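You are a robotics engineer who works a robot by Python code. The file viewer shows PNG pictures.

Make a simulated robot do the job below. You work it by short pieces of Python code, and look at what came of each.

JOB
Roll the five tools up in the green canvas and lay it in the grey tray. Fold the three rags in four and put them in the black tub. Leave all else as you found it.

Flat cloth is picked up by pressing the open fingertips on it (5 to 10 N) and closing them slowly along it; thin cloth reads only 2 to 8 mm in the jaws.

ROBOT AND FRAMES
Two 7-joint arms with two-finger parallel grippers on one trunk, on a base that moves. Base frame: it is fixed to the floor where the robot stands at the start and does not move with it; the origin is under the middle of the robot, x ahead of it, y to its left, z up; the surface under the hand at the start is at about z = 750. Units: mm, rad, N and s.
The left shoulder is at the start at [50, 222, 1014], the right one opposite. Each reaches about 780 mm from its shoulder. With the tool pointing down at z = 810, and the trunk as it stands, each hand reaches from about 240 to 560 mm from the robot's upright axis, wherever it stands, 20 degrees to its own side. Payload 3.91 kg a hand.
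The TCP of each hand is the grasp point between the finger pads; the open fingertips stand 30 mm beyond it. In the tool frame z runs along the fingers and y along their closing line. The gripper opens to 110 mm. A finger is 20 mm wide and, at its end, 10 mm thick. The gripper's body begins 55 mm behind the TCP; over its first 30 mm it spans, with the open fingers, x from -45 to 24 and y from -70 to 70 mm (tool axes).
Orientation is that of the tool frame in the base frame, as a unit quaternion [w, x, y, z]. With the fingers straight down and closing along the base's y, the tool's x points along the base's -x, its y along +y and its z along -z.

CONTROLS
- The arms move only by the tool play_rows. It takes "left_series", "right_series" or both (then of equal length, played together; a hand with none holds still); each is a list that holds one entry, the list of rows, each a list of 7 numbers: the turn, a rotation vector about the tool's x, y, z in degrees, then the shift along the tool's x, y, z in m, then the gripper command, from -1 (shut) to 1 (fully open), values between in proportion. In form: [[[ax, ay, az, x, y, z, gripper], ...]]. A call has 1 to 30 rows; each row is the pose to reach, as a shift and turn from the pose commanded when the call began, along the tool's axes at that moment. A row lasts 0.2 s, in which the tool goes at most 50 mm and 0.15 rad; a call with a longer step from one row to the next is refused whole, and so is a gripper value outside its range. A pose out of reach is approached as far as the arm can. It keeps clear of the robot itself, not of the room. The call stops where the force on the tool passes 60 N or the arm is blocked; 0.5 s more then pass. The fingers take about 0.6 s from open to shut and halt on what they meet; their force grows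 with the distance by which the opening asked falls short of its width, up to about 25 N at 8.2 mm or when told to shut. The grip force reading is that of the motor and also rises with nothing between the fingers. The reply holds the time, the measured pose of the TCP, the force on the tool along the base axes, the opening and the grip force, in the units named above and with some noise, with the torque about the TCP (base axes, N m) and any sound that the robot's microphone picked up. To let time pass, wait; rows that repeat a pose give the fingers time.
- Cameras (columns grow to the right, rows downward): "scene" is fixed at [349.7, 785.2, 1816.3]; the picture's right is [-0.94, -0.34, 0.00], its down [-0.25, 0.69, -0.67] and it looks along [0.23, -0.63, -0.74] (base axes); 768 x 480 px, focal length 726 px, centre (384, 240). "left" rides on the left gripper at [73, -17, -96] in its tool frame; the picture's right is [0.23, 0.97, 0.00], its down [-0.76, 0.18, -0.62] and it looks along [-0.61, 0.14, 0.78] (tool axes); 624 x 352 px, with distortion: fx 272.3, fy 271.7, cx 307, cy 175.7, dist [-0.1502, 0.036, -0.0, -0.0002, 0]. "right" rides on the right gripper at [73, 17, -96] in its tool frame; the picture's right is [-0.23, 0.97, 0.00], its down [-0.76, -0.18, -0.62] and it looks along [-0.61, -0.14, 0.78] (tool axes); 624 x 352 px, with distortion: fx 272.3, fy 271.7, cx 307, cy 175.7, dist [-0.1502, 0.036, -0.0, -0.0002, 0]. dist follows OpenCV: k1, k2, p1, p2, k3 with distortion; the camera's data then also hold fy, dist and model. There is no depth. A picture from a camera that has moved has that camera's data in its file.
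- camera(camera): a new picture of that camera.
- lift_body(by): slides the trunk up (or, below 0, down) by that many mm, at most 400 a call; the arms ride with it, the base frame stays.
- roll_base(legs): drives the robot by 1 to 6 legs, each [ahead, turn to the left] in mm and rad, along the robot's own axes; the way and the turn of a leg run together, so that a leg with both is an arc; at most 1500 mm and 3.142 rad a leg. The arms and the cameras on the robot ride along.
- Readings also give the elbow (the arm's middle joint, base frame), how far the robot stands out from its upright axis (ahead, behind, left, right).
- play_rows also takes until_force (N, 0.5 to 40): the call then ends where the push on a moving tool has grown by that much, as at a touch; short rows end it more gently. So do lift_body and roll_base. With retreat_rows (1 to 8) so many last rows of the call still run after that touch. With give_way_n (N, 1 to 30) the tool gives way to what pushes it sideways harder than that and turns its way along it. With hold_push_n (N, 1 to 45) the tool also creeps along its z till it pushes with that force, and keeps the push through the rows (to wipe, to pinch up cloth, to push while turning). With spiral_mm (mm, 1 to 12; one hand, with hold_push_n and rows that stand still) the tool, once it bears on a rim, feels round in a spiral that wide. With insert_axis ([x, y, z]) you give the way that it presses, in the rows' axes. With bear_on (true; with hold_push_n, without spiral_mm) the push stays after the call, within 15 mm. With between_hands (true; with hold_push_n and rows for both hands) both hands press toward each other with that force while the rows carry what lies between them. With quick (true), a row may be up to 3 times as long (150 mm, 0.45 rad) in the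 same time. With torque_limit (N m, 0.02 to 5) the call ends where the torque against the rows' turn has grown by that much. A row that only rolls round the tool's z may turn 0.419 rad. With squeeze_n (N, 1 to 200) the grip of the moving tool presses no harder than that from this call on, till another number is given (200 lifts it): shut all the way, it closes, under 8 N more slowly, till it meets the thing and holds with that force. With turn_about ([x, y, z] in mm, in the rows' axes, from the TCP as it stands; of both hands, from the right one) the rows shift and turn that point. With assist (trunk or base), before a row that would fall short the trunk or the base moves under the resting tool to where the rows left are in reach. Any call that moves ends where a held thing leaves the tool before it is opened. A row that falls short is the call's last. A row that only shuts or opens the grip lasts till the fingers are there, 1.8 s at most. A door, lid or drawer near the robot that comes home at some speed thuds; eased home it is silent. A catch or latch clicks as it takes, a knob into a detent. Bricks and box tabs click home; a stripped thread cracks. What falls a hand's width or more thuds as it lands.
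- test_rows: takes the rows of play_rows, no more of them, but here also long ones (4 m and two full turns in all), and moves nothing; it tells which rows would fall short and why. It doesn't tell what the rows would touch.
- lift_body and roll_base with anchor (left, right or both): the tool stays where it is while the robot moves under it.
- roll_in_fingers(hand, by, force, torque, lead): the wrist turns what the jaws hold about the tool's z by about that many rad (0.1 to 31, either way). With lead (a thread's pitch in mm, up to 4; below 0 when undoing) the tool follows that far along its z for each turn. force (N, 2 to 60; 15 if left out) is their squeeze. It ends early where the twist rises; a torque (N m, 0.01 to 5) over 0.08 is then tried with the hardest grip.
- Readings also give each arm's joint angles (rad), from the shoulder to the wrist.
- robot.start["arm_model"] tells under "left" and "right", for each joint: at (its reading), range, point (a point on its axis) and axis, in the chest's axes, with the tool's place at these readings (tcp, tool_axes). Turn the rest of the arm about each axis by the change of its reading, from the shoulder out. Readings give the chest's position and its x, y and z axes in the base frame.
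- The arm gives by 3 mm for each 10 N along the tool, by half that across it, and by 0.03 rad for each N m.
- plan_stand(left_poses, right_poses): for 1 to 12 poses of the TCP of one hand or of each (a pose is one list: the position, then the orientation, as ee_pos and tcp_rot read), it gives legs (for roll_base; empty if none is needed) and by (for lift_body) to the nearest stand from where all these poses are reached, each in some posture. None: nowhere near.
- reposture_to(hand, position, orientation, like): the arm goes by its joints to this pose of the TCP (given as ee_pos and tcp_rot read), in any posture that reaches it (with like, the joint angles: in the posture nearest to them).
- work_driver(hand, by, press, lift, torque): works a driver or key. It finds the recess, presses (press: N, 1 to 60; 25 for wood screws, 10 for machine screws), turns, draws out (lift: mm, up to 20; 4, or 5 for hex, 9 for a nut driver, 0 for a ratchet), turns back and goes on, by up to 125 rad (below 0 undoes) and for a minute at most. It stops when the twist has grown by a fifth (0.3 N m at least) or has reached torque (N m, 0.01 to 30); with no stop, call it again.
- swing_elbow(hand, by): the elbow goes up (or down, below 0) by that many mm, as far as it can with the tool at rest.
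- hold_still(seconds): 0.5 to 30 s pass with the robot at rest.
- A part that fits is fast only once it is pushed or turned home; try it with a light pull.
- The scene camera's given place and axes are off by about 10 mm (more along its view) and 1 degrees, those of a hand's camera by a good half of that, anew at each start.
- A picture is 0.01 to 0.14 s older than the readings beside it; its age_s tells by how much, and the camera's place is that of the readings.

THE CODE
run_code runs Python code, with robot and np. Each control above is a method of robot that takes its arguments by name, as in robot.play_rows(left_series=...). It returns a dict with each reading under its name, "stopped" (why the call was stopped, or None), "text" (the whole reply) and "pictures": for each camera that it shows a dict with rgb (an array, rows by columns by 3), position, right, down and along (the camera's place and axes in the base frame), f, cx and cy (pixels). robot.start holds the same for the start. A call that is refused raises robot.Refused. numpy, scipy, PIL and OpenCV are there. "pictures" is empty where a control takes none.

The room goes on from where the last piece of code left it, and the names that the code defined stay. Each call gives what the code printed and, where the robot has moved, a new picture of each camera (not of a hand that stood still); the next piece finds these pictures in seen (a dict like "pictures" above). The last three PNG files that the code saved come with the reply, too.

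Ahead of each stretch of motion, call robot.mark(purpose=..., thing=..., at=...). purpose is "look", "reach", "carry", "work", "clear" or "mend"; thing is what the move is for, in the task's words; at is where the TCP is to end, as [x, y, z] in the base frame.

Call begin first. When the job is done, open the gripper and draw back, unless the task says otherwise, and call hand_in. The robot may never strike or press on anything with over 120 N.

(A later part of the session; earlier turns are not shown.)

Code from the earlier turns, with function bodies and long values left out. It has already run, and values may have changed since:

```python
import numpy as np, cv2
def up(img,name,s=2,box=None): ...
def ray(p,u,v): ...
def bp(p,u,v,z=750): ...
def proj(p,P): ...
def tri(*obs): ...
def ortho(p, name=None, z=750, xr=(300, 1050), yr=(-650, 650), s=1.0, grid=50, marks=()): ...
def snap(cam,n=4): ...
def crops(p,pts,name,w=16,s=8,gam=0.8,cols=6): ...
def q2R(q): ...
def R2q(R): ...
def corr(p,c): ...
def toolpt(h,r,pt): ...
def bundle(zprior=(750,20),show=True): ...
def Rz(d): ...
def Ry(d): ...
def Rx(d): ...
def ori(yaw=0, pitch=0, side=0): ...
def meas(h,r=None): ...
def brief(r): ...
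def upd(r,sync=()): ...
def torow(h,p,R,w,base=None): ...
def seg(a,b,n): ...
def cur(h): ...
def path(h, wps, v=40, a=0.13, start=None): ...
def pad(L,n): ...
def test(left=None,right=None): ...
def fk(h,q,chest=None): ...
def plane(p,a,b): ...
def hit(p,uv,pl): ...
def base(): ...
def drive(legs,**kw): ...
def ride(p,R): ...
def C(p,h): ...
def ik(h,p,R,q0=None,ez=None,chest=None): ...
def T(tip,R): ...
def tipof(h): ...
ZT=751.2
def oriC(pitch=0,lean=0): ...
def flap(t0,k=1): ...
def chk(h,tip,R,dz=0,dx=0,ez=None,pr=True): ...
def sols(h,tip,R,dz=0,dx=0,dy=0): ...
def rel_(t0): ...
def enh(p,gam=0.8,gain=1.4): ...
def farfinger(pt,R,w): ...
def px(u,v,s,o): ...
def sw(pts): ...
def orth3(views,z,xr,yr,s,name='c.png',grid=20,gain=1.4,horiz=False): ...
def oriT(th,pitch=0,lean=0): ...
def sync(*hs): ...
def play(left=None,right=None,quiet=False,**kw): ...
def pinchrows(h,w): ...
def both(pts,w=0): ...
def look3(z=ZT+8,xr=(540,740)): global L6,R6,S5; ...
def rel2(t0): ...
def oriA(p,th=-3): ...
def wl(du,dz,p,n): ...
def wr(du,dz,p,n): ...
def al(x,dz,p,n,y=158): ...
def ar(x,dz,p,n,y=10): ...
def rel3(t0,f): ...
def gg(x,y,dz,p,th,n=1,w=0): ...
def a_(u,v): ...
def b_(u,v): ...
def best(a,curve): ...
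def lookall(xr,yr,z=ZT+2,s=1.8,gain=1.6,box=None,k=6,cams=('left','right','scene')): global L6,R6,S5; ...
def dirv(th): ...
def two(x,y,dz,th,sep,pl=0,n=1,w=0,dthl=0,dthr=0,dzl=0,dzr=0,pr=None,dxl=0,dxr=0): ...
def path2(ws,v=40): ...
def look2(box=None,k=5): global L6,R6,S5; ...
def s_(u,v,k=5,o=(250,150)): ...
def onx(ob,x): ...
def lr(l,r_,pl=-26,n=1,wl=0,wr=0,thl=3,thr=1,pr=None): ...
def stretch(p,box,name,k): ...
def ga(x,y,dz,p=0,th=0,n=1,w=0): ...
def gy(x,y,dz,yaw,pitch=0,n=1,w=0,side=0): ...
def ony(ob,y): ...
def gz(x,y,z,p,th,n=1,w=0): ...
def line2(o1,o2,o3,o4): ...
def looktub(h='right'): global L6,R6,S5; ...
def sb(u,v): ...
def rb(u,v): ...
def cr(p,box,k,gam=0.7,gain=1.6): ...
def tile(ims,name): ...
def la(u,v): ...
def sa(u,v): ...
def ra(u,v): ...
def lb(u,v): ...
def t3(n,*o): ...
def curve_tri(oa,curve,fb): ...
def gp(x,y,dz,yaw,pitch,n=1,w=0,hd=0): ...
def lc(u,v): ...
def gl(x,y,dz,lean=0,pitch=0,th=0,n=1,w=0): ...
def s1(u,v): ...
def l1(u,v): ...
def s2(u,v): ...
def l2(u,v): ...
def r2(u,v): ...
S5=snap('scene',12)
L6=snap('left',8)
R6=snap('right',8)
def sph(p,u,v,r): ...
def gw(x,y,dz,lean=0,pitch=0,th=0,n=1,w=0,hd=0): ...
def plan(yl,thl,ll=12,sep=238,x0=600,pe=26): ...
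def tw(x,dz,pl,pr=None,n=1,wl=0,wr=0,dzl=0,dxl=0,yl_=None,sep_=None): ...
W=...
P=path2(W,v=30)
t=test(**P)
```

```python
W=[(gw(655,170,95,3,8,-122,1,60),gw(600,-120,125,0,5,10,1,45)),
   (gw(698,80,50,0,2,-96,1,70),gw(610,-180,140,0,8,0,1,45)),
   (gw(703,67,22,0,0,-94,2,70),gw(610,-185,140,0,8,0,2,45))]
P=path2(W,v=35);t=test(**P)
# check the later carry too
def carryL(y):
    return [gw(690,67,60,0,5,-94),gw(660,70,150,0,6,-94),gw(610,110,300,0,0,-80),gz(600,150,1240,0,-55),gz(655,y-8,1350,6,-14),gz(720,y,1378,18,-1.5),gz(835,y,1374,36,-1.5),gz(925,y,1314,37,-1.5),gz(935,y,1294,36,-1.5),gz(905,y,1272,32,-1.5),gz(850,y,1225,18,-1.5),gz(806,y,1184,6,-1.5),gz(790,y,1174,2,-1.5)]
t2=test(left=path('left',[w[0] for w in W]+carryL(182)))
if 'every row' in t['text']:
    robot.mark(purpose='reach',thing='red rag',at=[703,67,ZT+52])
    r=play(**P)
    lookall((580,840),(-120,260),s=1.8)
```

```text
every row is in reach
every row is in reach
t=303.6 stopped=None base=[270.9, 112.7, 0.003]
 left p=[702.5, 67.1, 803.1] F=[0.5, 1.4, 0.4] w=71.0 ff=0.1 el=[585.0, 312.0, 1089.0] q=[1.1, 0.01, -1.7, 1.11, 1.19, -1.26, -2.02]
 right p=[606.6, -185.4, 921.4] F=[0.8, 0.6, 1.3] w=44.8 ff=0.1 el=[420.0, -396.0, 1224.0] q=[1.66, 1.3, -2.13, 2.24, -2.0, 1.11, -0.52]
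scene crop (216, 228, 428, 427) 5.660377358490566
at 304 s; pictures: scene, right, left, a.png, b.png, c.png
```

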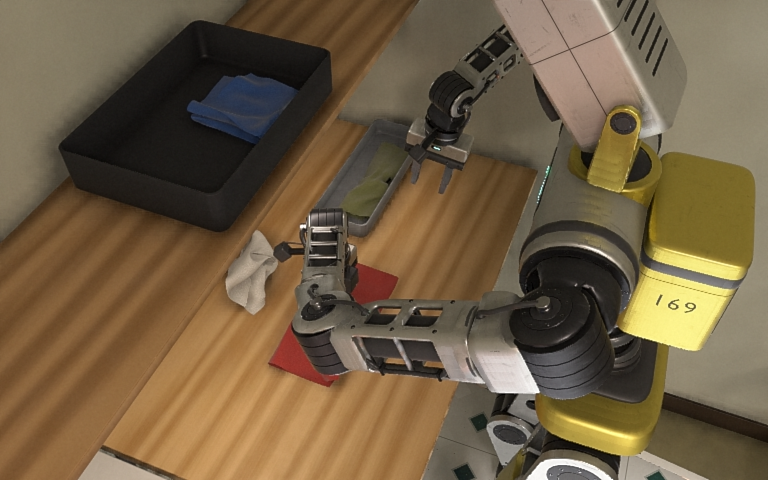

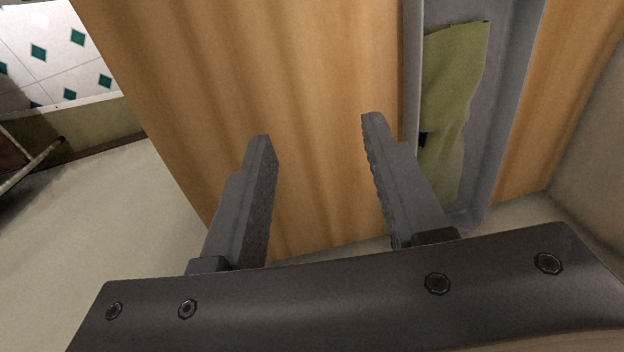

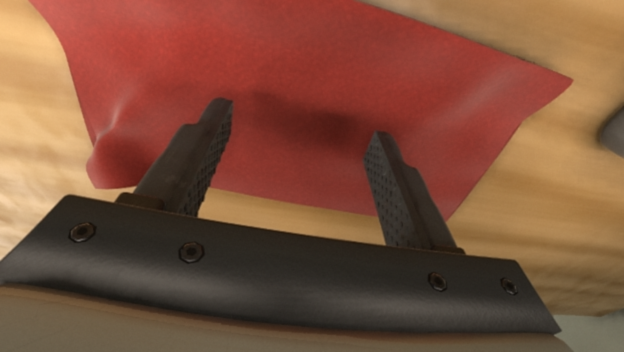

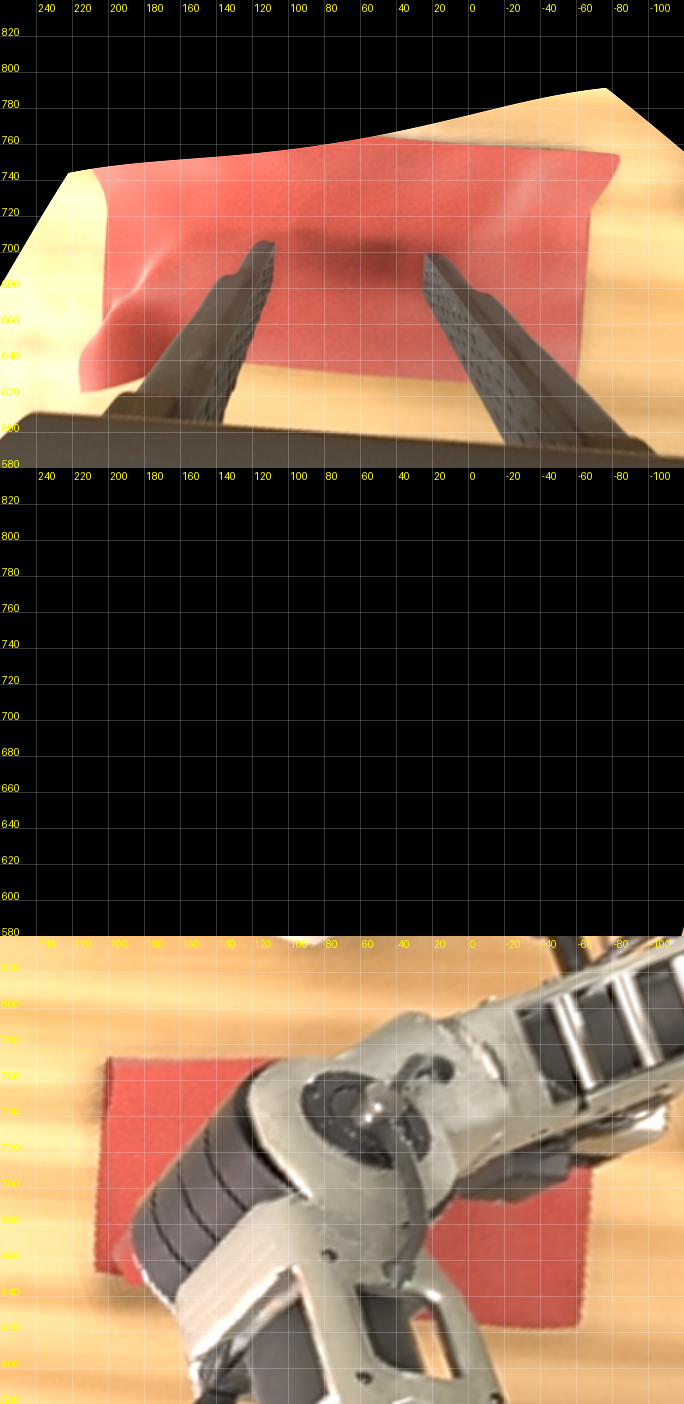

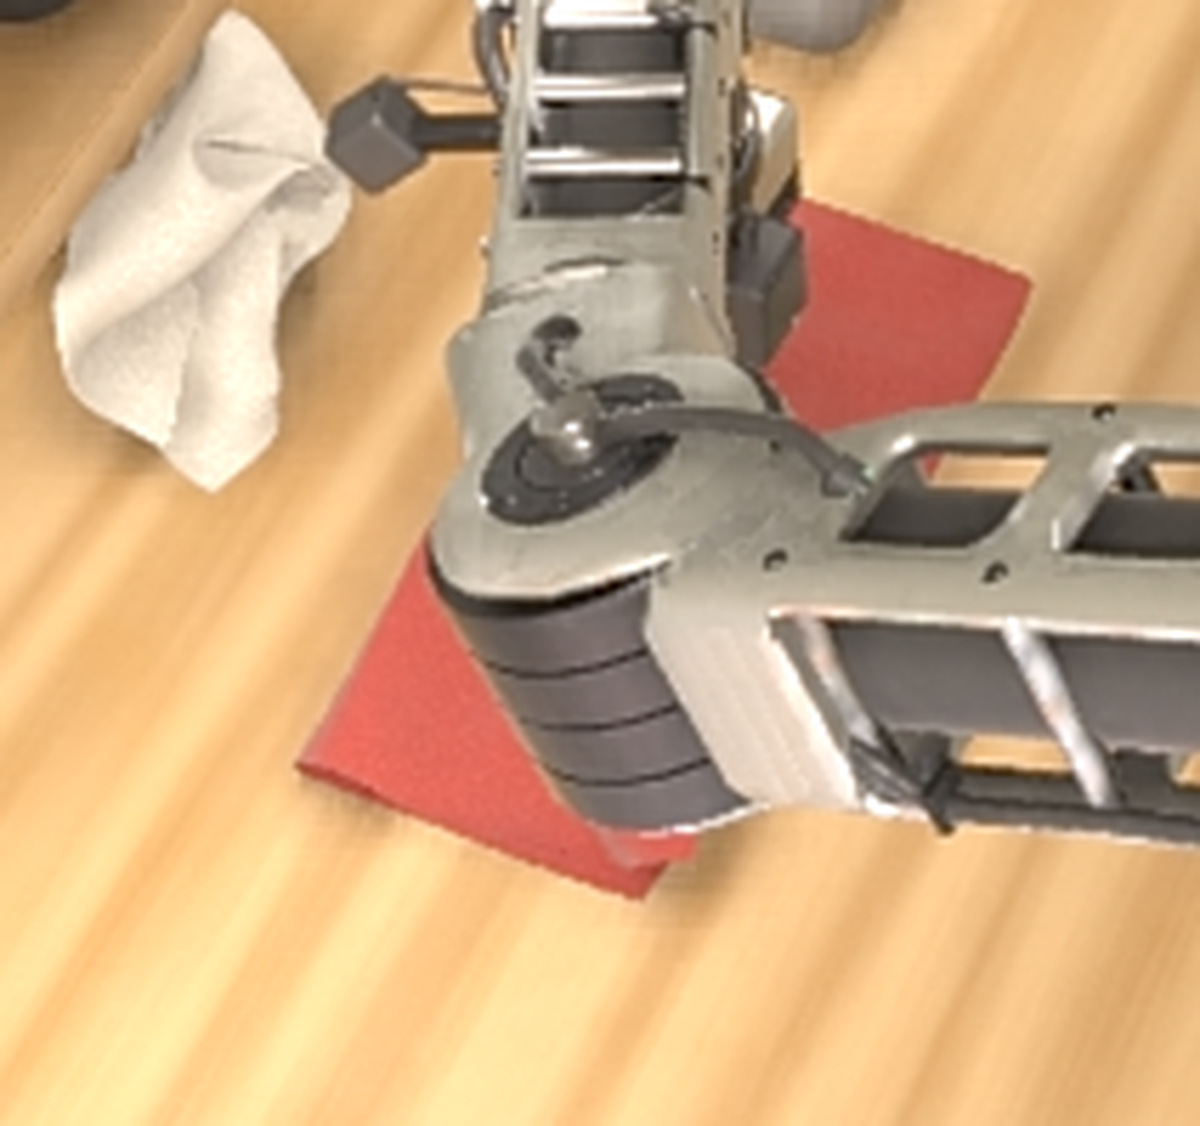

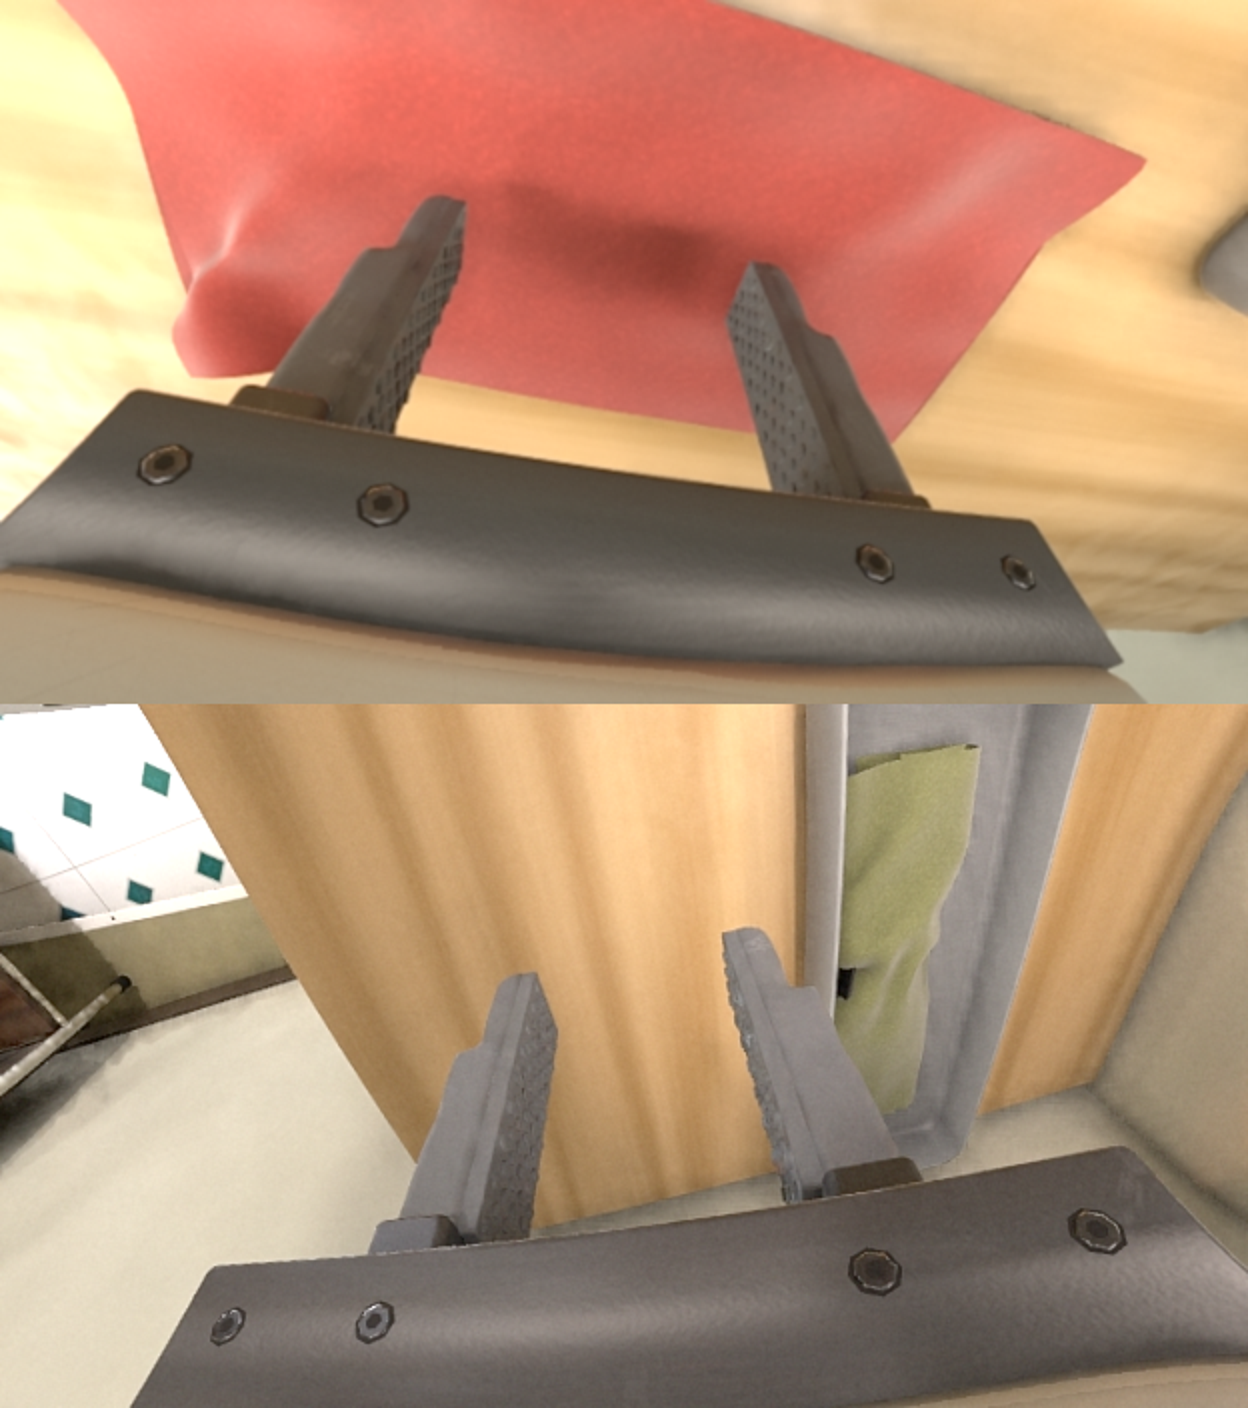

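```python
robot.mark(purpose='reach',thing='red rag',at=[701,68,ZT+33])
r=play(left=path('left',[gw(701,68,3.5,0,0,-94,3,70)]))
c=cur('left')
P=path('left',[(c[0],c[1],70,2),(c[0],c[1],16,6),(c[0],c[1],0,1),(c[0],c[1],0,1)])
r=play(left=P,hold_push_n=9)
print(tipof('left')-[0,0,ZT])
```

```text
t=304.7 stopped=None base=[270.9, 112.7, 0.003]
 left p=[700.7, 67.9, 784.8] F=[-0.2, 0.4, 0.0] w=71.0 ff=0.0 el=[580.0, 307.0, 1080.0] q=[1.06, -0.01, -1.71, 1.06, 1.18, -1.23, -2.04]
 right p=[606.7, -185.2, 921.5] F=[0.9, 0.7, 1.5] w=44.8 ff=0.0 el=[420.0, -396.0, 1224.0] q=[1.66, 1.3, -2.13, 2.24, -2.0, 1.11, -0.52]
t=307.3 stopped=None base=[270.9, 112.7, 0.003]
 left p=[701.8, 67.0, 782.3] F=[0.3, 1.9, 9.6] w=12.2 ff=24.1 el=[579.0, 306.0, 1078.0] q=[1.06, -0.01, -1.7, 1.04, 1.17, -1.22, -2.05]
 right p=[606.2, -185.2, 921.7] F=[0.4, 0.7, 0.5] w=44.8 ff=0.0 el=[420.0, -396.0, 1224.0] q=[1.66, 1.3, -2.13, 2.24, -2.0, 1.11, -0.52]
[701.85794873  66.93796783   1.1001201 ]
at 307 s; pictures: scene, left
```

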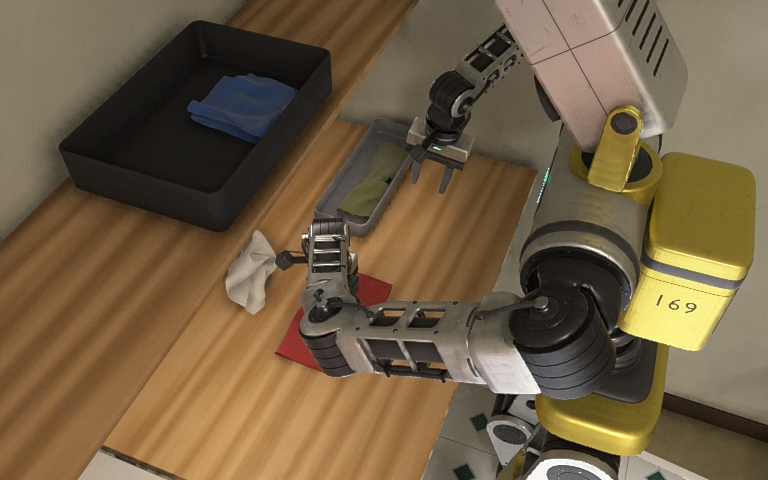

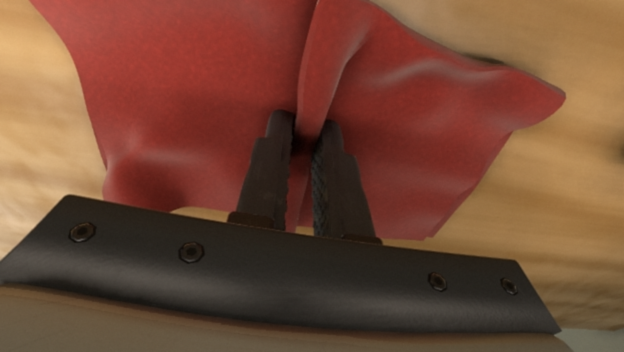

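```python
lookall((580,840),(-120,260),s=1.8,cams=('left','scene'))
tile([cr(L6,(0,0,624,260),2,0.6,1.6)],'c.png')
```

```text
scene crop (216, 228, 428, 427) 5.660377358490566
at 307 s; pictures: a.png, b.png, c.png
```

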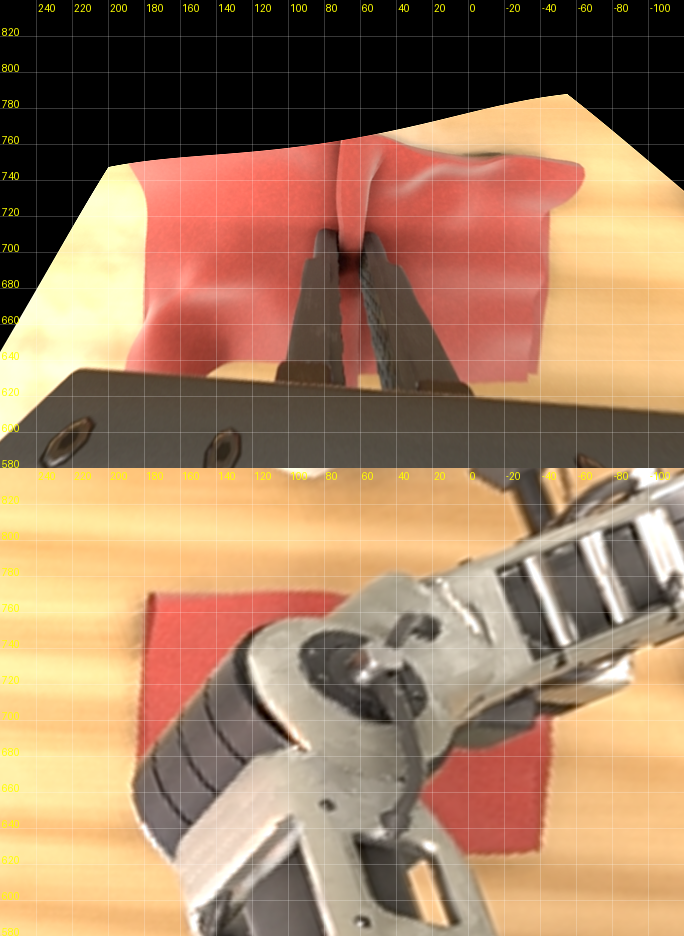

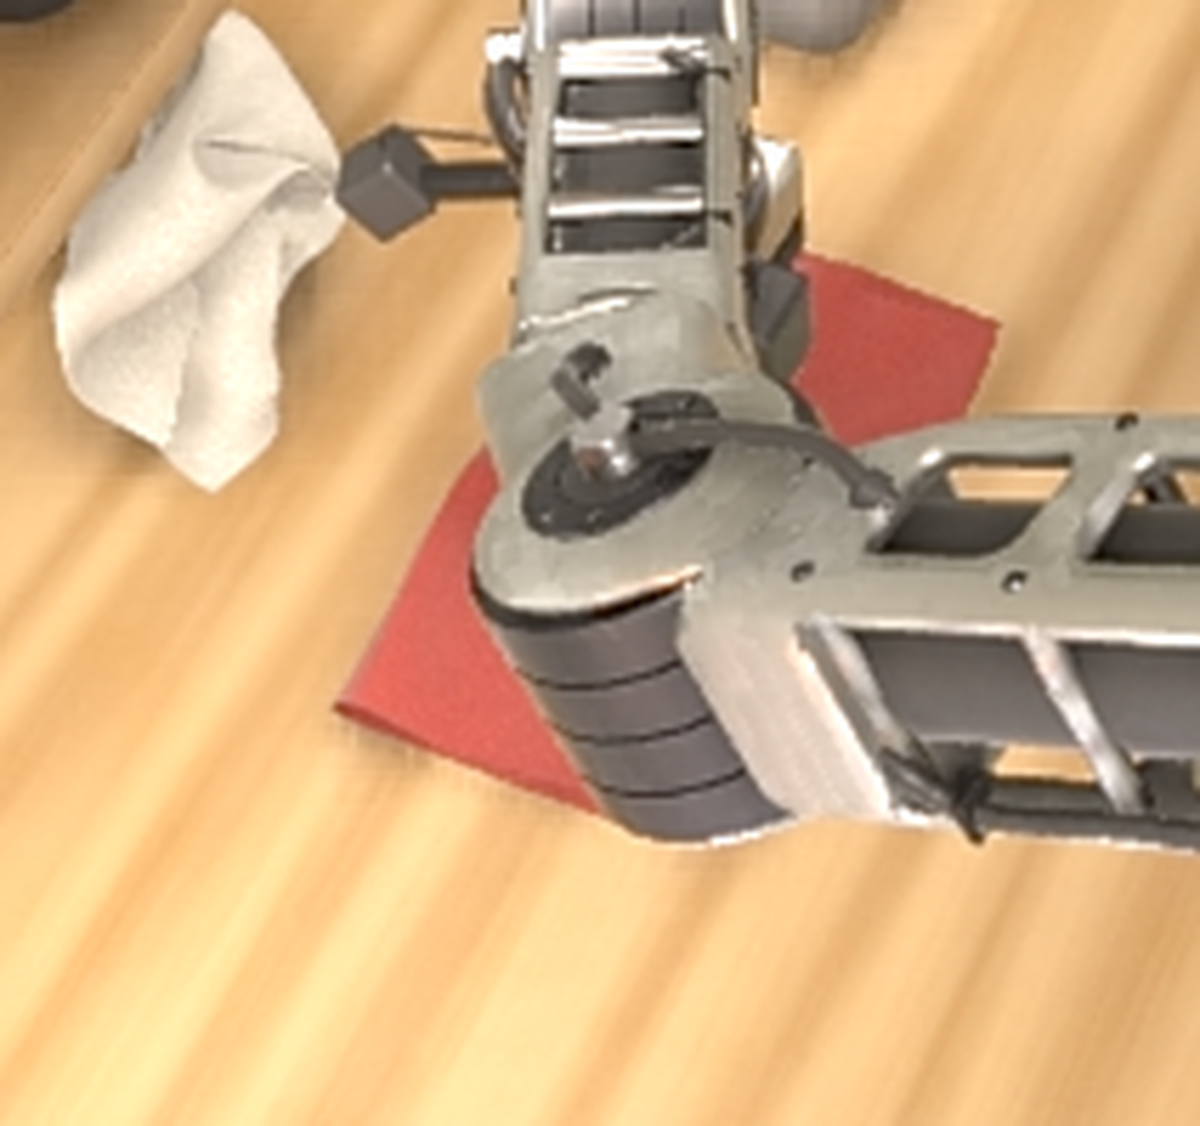

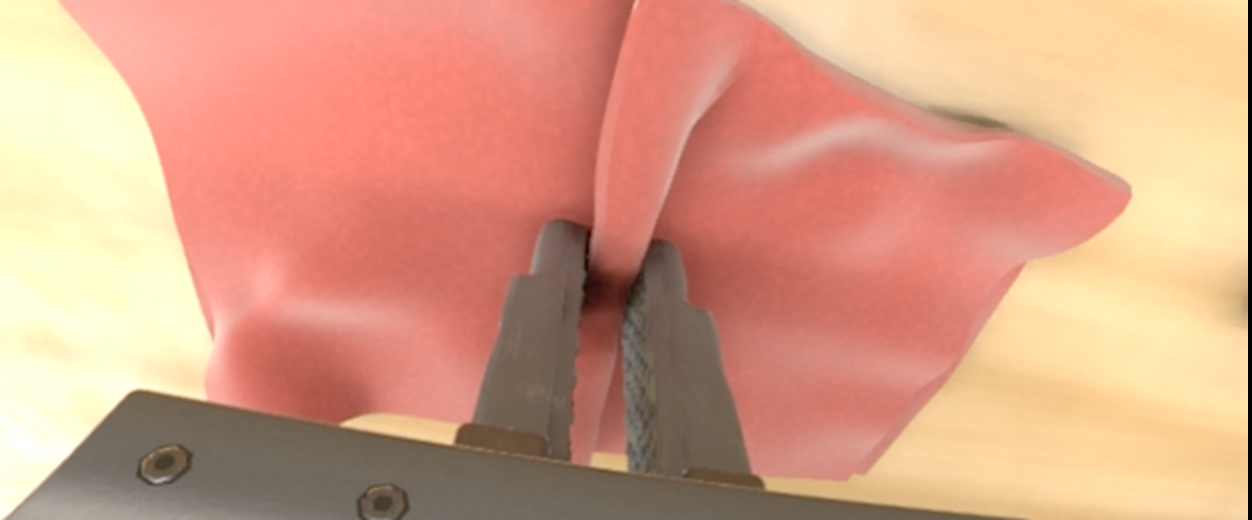

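```python
robot.mark(purpose='work',thing='red rag',at=[676,68,ZT+179])
P=path('left',[gw(701,67,30,0,0,-94,3),gw(698,67,110,0,5,-94,5),gw(682,68,150,0,10,-92,3)],v=25)
t=test(left=P)
if 'every row' in t['text']: r=play(left=P)
```

```text
every row is in reach
resync left [-0.5  1.2 -1.3]
t=310.0 stopped=None base=[270.9, 112.7, 0.003]
 left p=[676.3, 69.2, 929.4] F=[0.1, -0.5, 1.5] w=3.2 ff=24.9 el=[608.0, 353.0, 1146.0] q=[1.3, 0.14, -1.63, 1.64, 1.13, -1.48, -1.66]
 right p=[606.7, -185.2, 921.6] F=[0.8, 0.9, 1.0] w=44.8 ff=0.1 el=[420.0, -396.0, 1224.0] q=[1.66, 1.3, -2.13, 2.24, -2.0, 1.11, -0.52]
at 310 s; pictures: scene, left
```

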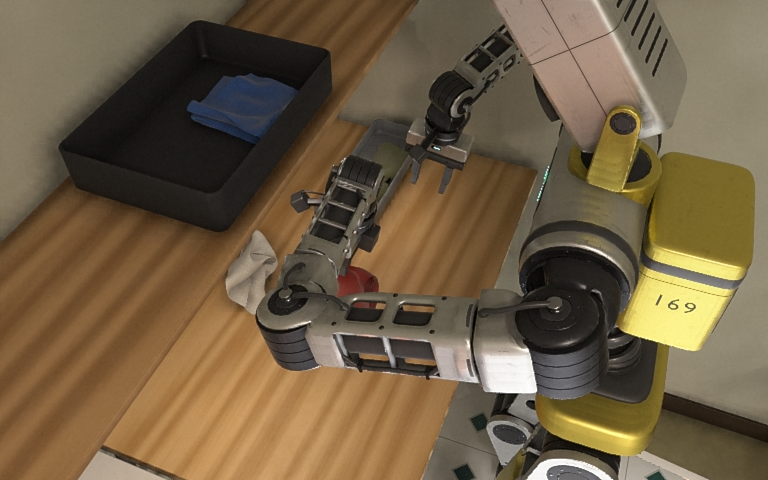

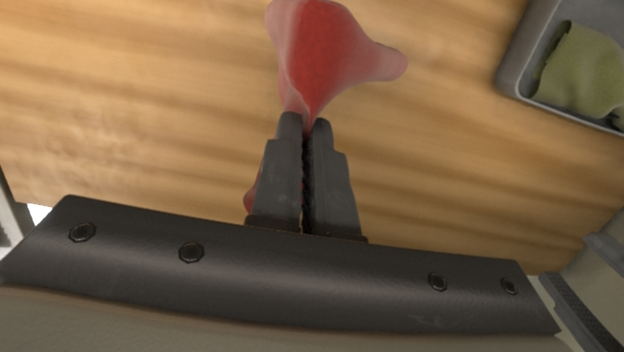

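```python
look2((270,200,420,380),6)
Rc=C(R6,'right');Lc=C(L6,'left');Sc=C(S5,'scene')
tile([cr(L6,(180,0,440,200),4,0.55,1.7)],'a.png')
```

```text
at 311 s; pictures: b.png, c.png, a.png
```

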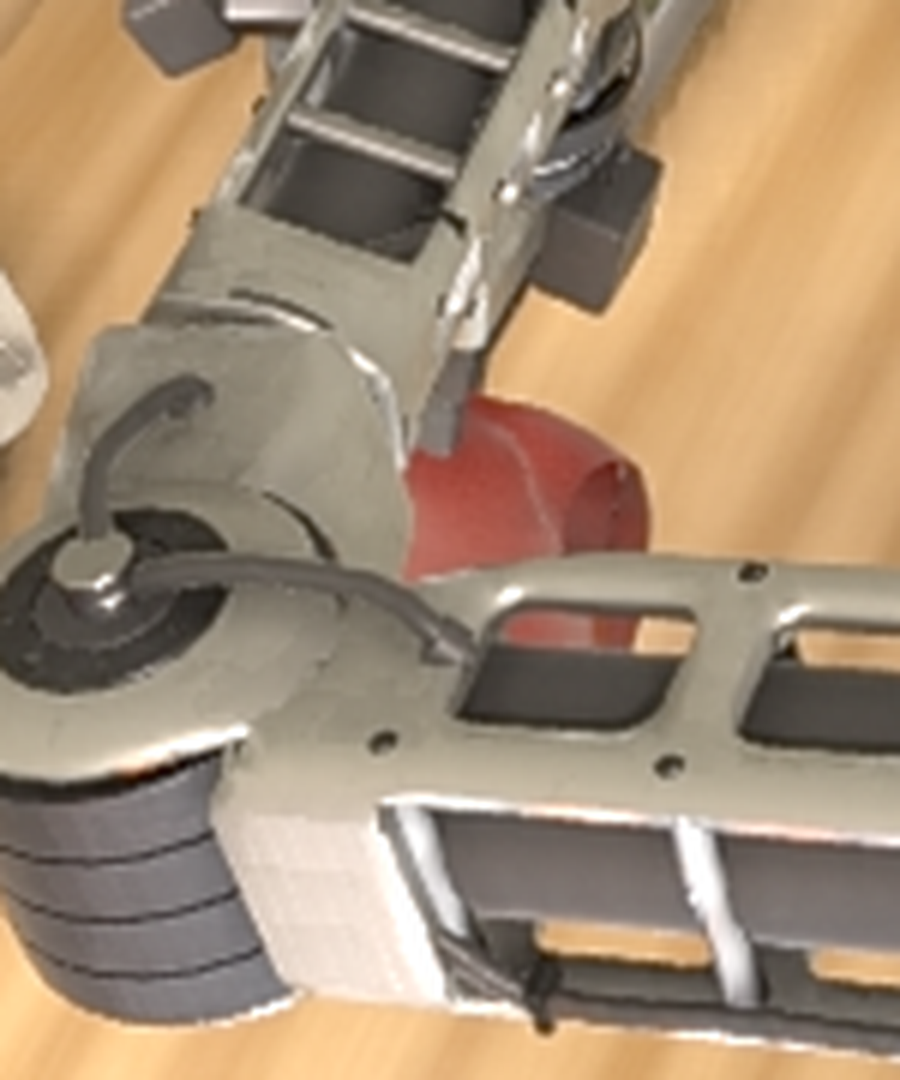

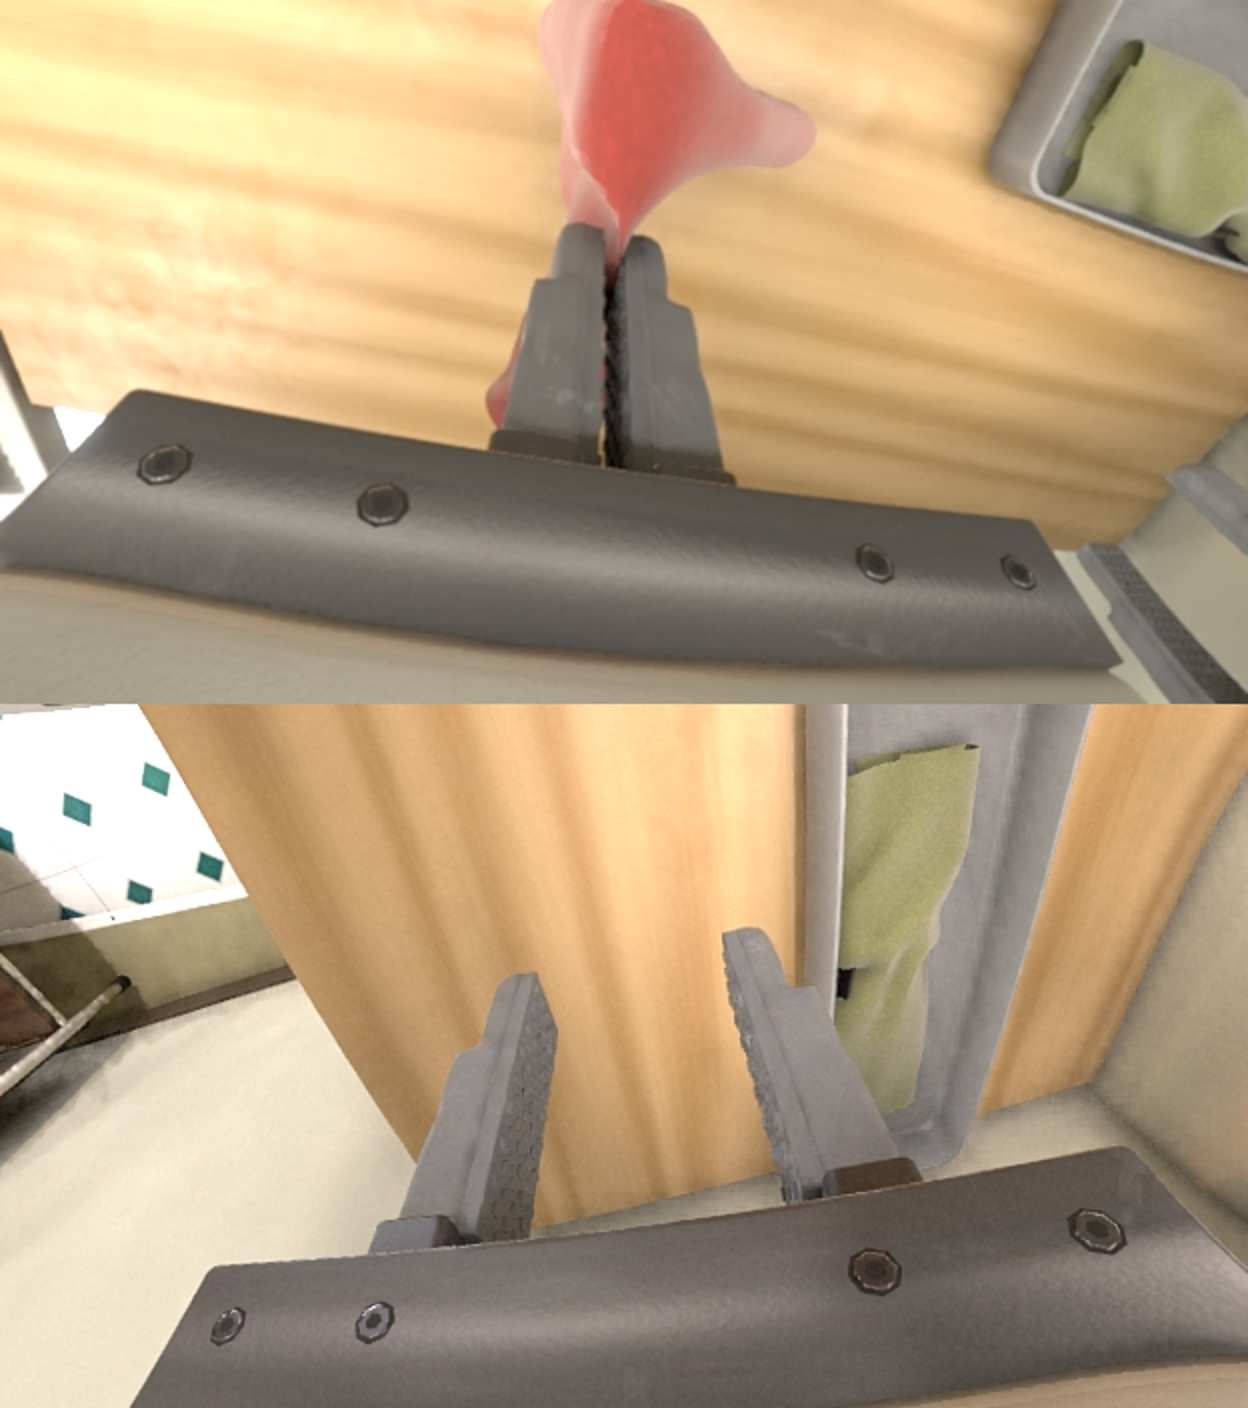

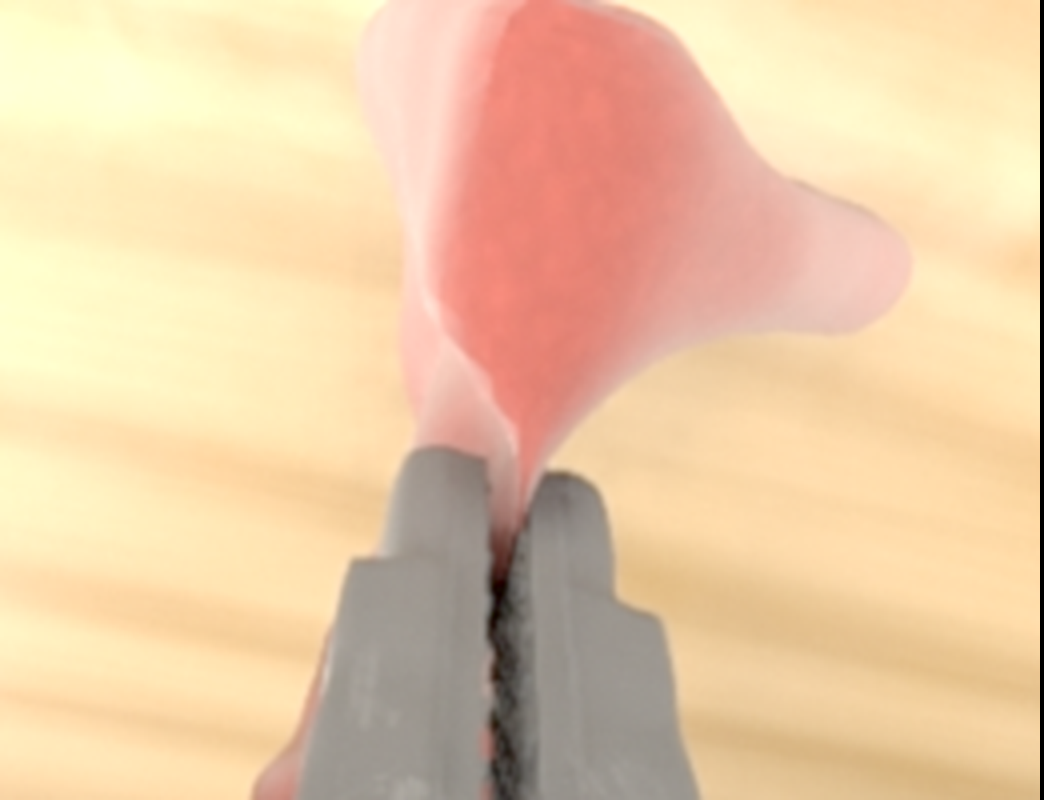

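```python
robot.mark(purpose='mend',thing='red rag',at=[612,-102,ZT+117])
P=path('right',[gw(622,-80,100,56,0,-22,1,45)],v=35)
t=test(right=P)
if 'every row' in t['text']:
    r=play(right=P)
    look2((270,200,420,380),6)
    Rc=C(R6,'right');Lc=C(L6,'left');Sc=C(S5,'scene')
    tile([cr(R6,(160,0,480,200),3.6,0.55,1.7)],'a.png')
```

```text
every row is in reach
t=313.2 stopped=None base=[270.9, 112.7, 0.003]
 left p=[676.5, 68.7, 929.3] F=[-0.8, 0.8, 1.3] w=3.2 ff=25.0 el=[608.0, 352.0, 1146.0] q=[1.3, 0.14, -1.63, 1.63, 1.13, -1.48, -1.66]
 right p=[613.9, -103.7, 868.5] F=[1.0, -0.1, 2.3] w=44.8 ff=0.0 el=[391.0, -397.0, 1161.0] q=[0.84, 1.31, -1.67, 1.92, -0.44, 0.31, -1.9]
at 313 s; pictures: scene, right, b.png, c.png, a.png
```

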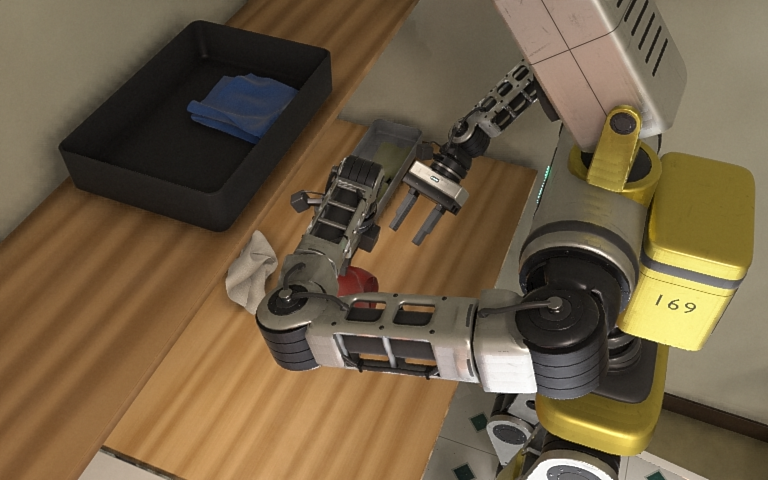

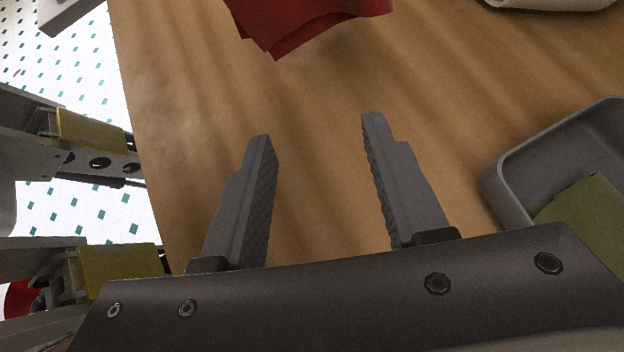

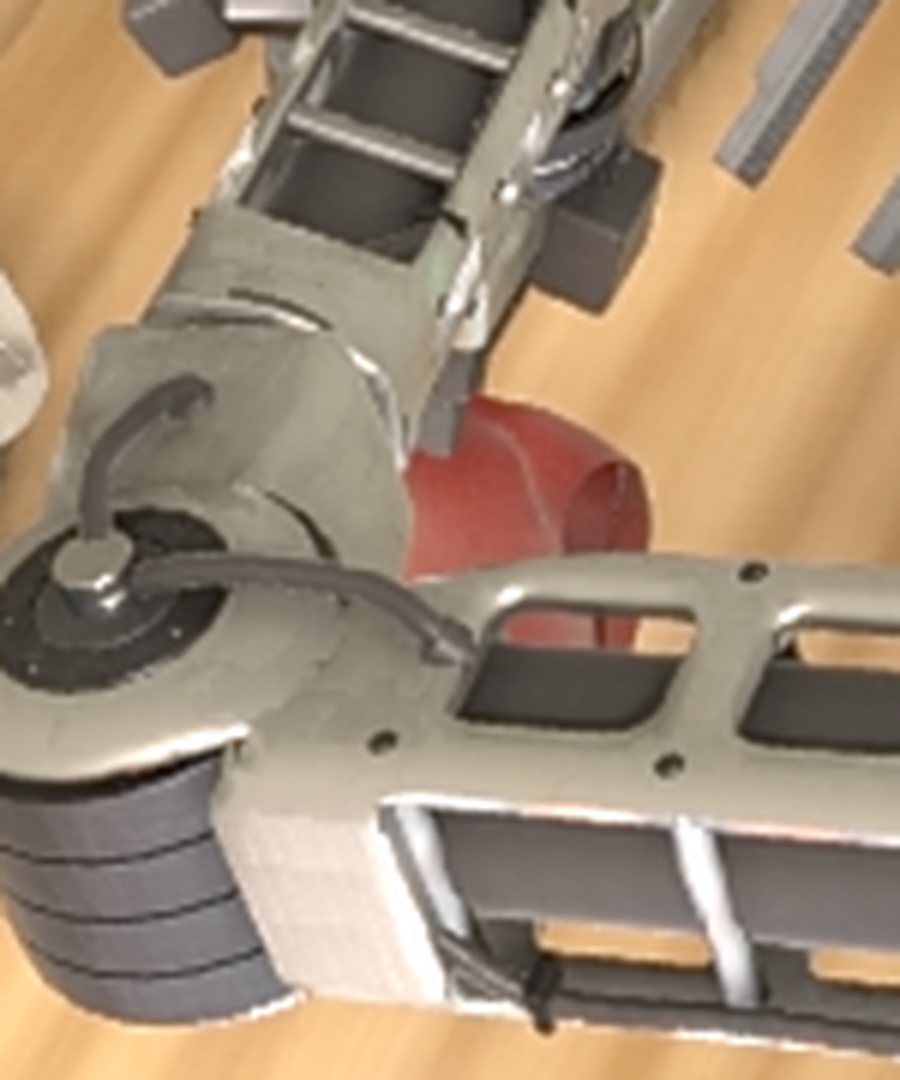

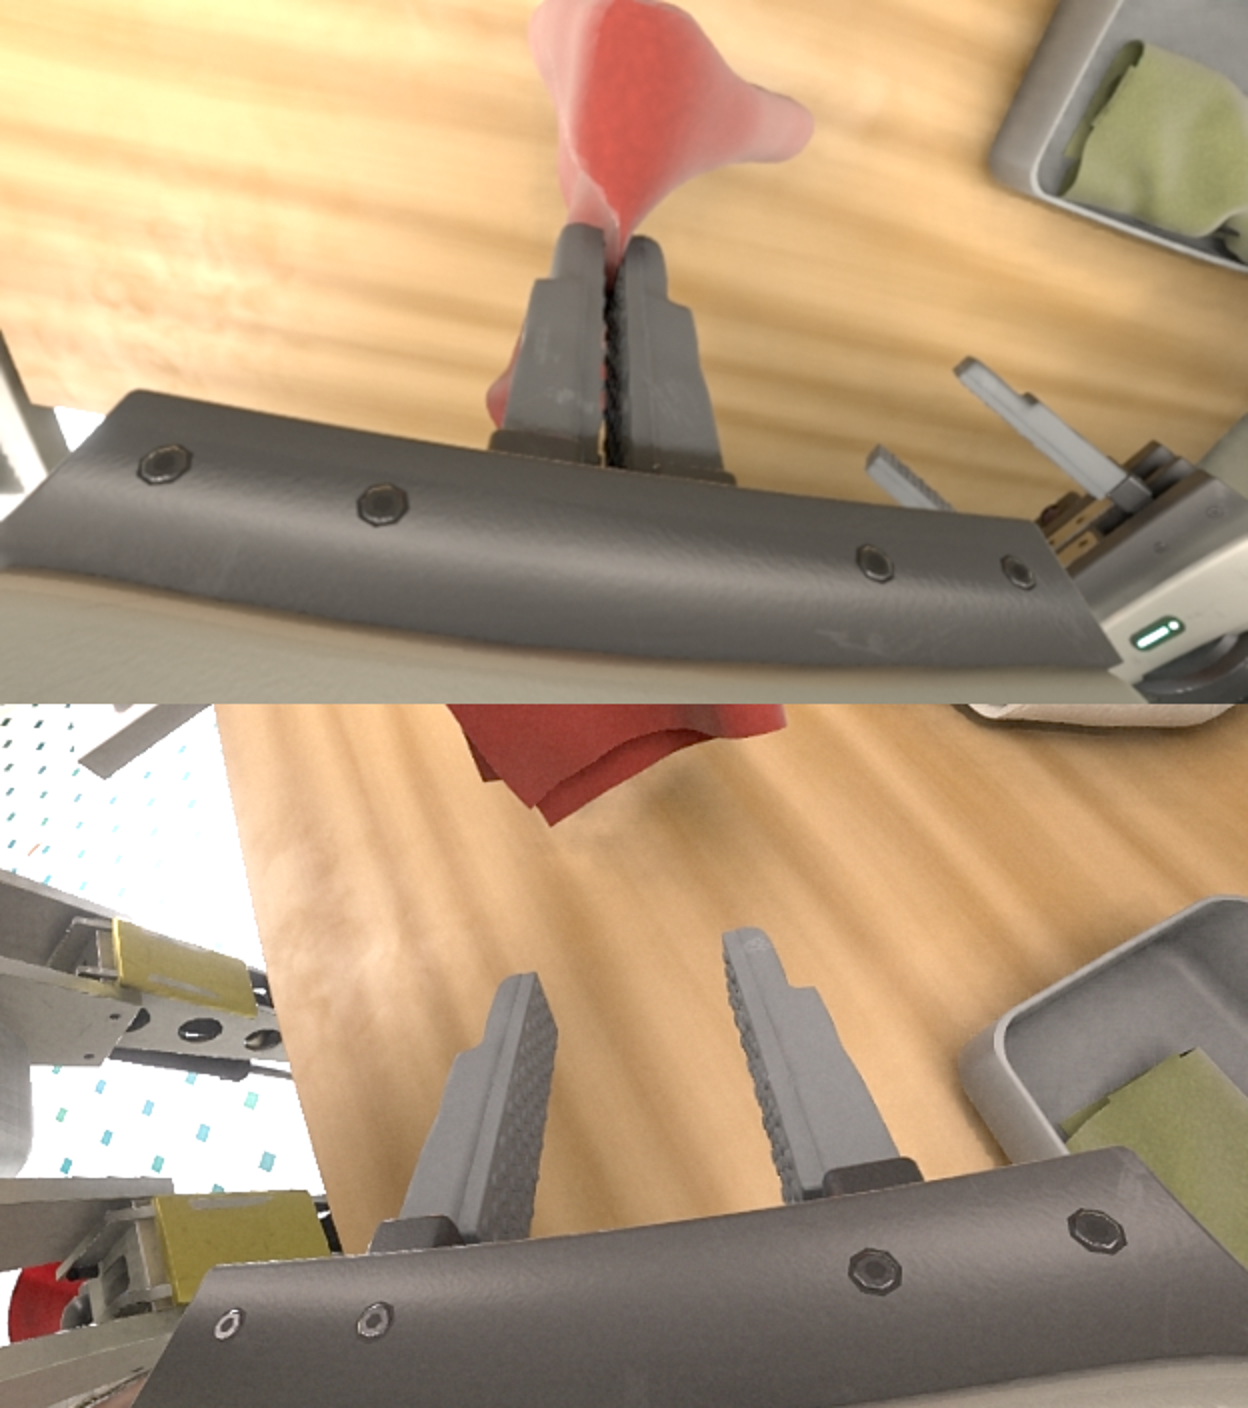

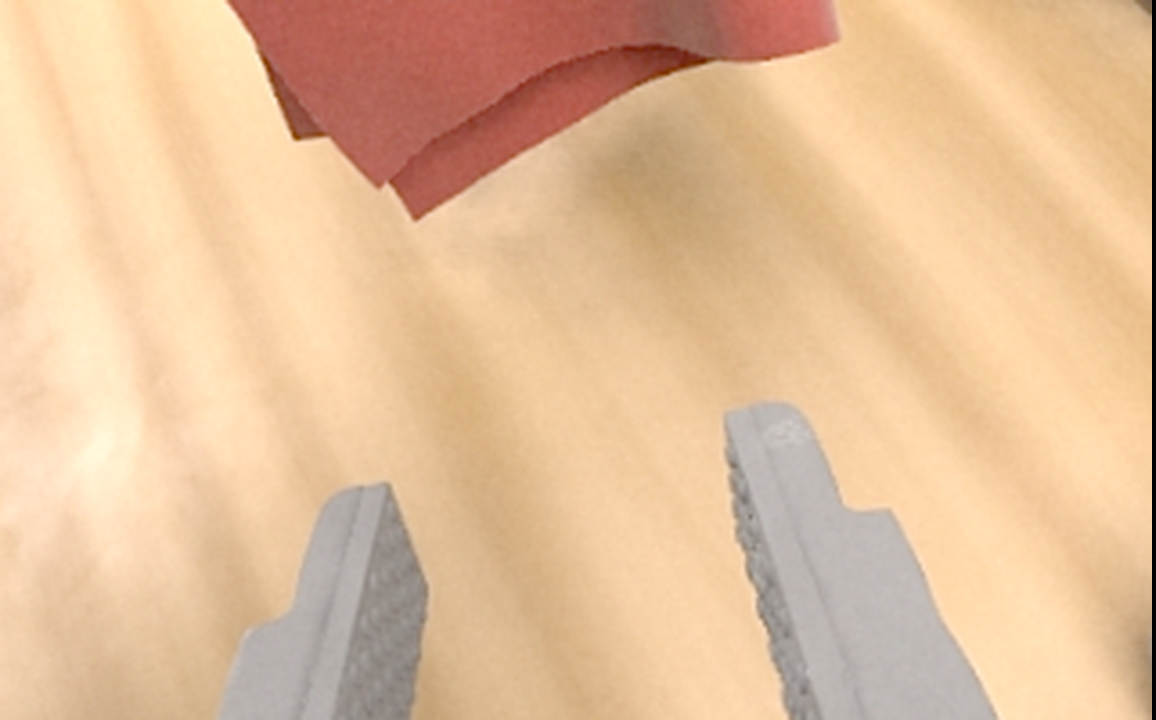

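```python
def ony_(p,u,v,y):
    o,d=ray(p,u,v);return (o+d*(y-o[1])/d[1]-[0,0,ZT]).round(0)
for n,(u,v) in dict(c_low=(275.5,61),c_top=(266,52),c3=(242,38),far=(393,11),far2=(360,16),arch=(335,12)).items():
    print(n,[ony_(Rc,u,v,y).tolist() for y in (10,30,50,70,90)])
t3('far',(Rc,393,11),(Lc,404,58));t3('far',(Rc,375,15),(Lc,400,75))
print(np.array(Lc['position'])-[0,0,ZT])
for n,(u,v) in dict(top=(315,0),l=(266,12),r=(345,5),neck=(375,42),tip=(406,60),nearL=(245,205)).items():
    print(n,[(bp(Lc,u,v,ZT+z)-[0,0,ZT]).round(0).tolist() for z in (130,100,70,40,20)])
for n,(u,v) in dict(ridge_end=(372,277),o1=(378,285),o2=(364,290),w=(360,280)).items():
    print(n,[ony_(Sc,u,v,y).tolist() for y in (50,70,90)])
```

```text
c_low [[633.0, 10.0, 65.0], [636.0, 30.0, 44.0], [639.0, 50.0, 22.0], [641.0, 70.0, 0.0], [644.0, 90.0, -21.0]]
c_top [[630.0, 10.0, 78.0], [632.0, 30.0, 58.0], [634.0, 50.0, 38.0], [637.0, 70.0, 18.0], [639.0, 90.0, -1.0]]
c3 [[620.0, 10.0, 100.0], [621.0, 30.0, 83.0], [621.0, 50.0, 66.0], [622.0, 70.0, 49.0], [623.0, 90.0, 32.0]]
far [[742.0, 10.0, 49.0], [759.0, 30.0, 25.0], [777.0, 50.0, 1.0], [794.0, 70.0, -23.0], [812.0, 90.0, -47.0]]
far2 [[709.0, 10.0, 62.0], [722.0, 30.0, 40.0], [735.0, 50.0, 18.0], [748.0, 70.0, -4.0], [761.0, 90.0, -26.0]]
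arch [[688.0, 10.0, 78.0], [698.0, 30.0, 59.0], [708.0, 50.0, 39.0], [718.0, 70.0, 19.0], [728.0, 90.0, -1.0]]
far [727.   -3.9  66.1] [2.1 2.1]
far [713.1  -2.6  69.5] [0.6 0.6]
[727.53488729  79.44609036 279.15790151]
top [[743.0, 74.0, 130.0], [747.0, 73.0, 100.0], [750.0, 71.0, 70.0], [753.0, 70.0, 40.0], [755.0, 70.0, 20.0]]
l [[734.0, 96.0, 130.0], [735.0, 100.0, 100.0], [736.0, 103.0, 70.0], [737.0, 106.0, 40.0], [738.0, 109.0, 20.0]]
r [[744.0, 59.0, 130.0], [747.0, 55.0, 100.0], [751.0, 51.0, 70.0], [754.0, 46.0, 40.0], [756.0, 44.0, 20.0]]
neck [[730.0, 40.0, 130.0], [731.0, 32.0, 100.0], [731.0, 24.0, 70.0], [732.0, 16.0, 40.0], [732.0, 10.0, 20.0]]
tip [[725.0, 21.0, 130.0], [725.0, 9.0, 100.0], [724.0, -3.0, 70.0], [724.0, -15.0, 40.0], [723.0, -23.0, 20.0]]
nearL [[618.0, 96.0, 130.0], [596.0, 100.0, 100.0], [574.0, 103.0, 70.0], [552.0, 107.0, 40.0], [537.0, 109.0, 20.0]]
ridge_end [[634.0, 50.0, 123.0], [626.0, 70.0, 149.0], [618.0, 90.0, 175.0]]
o1 [[623.0, 50.0, 106.0], [615.0, 70.0, 133.0], [608.0, 90.0, 159.0]]
o2 [[649.0, 50.0, 82.0], [641.0, 70.0, 108.0], [633.0, 90.0, 135.0]]
w [[656.0, 50.0, 106.0], [648.0, 70.0, 132.0], [639.0, 90.0, 158.0]]
at 313 s; pictures: none, as the robot has not moved
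```

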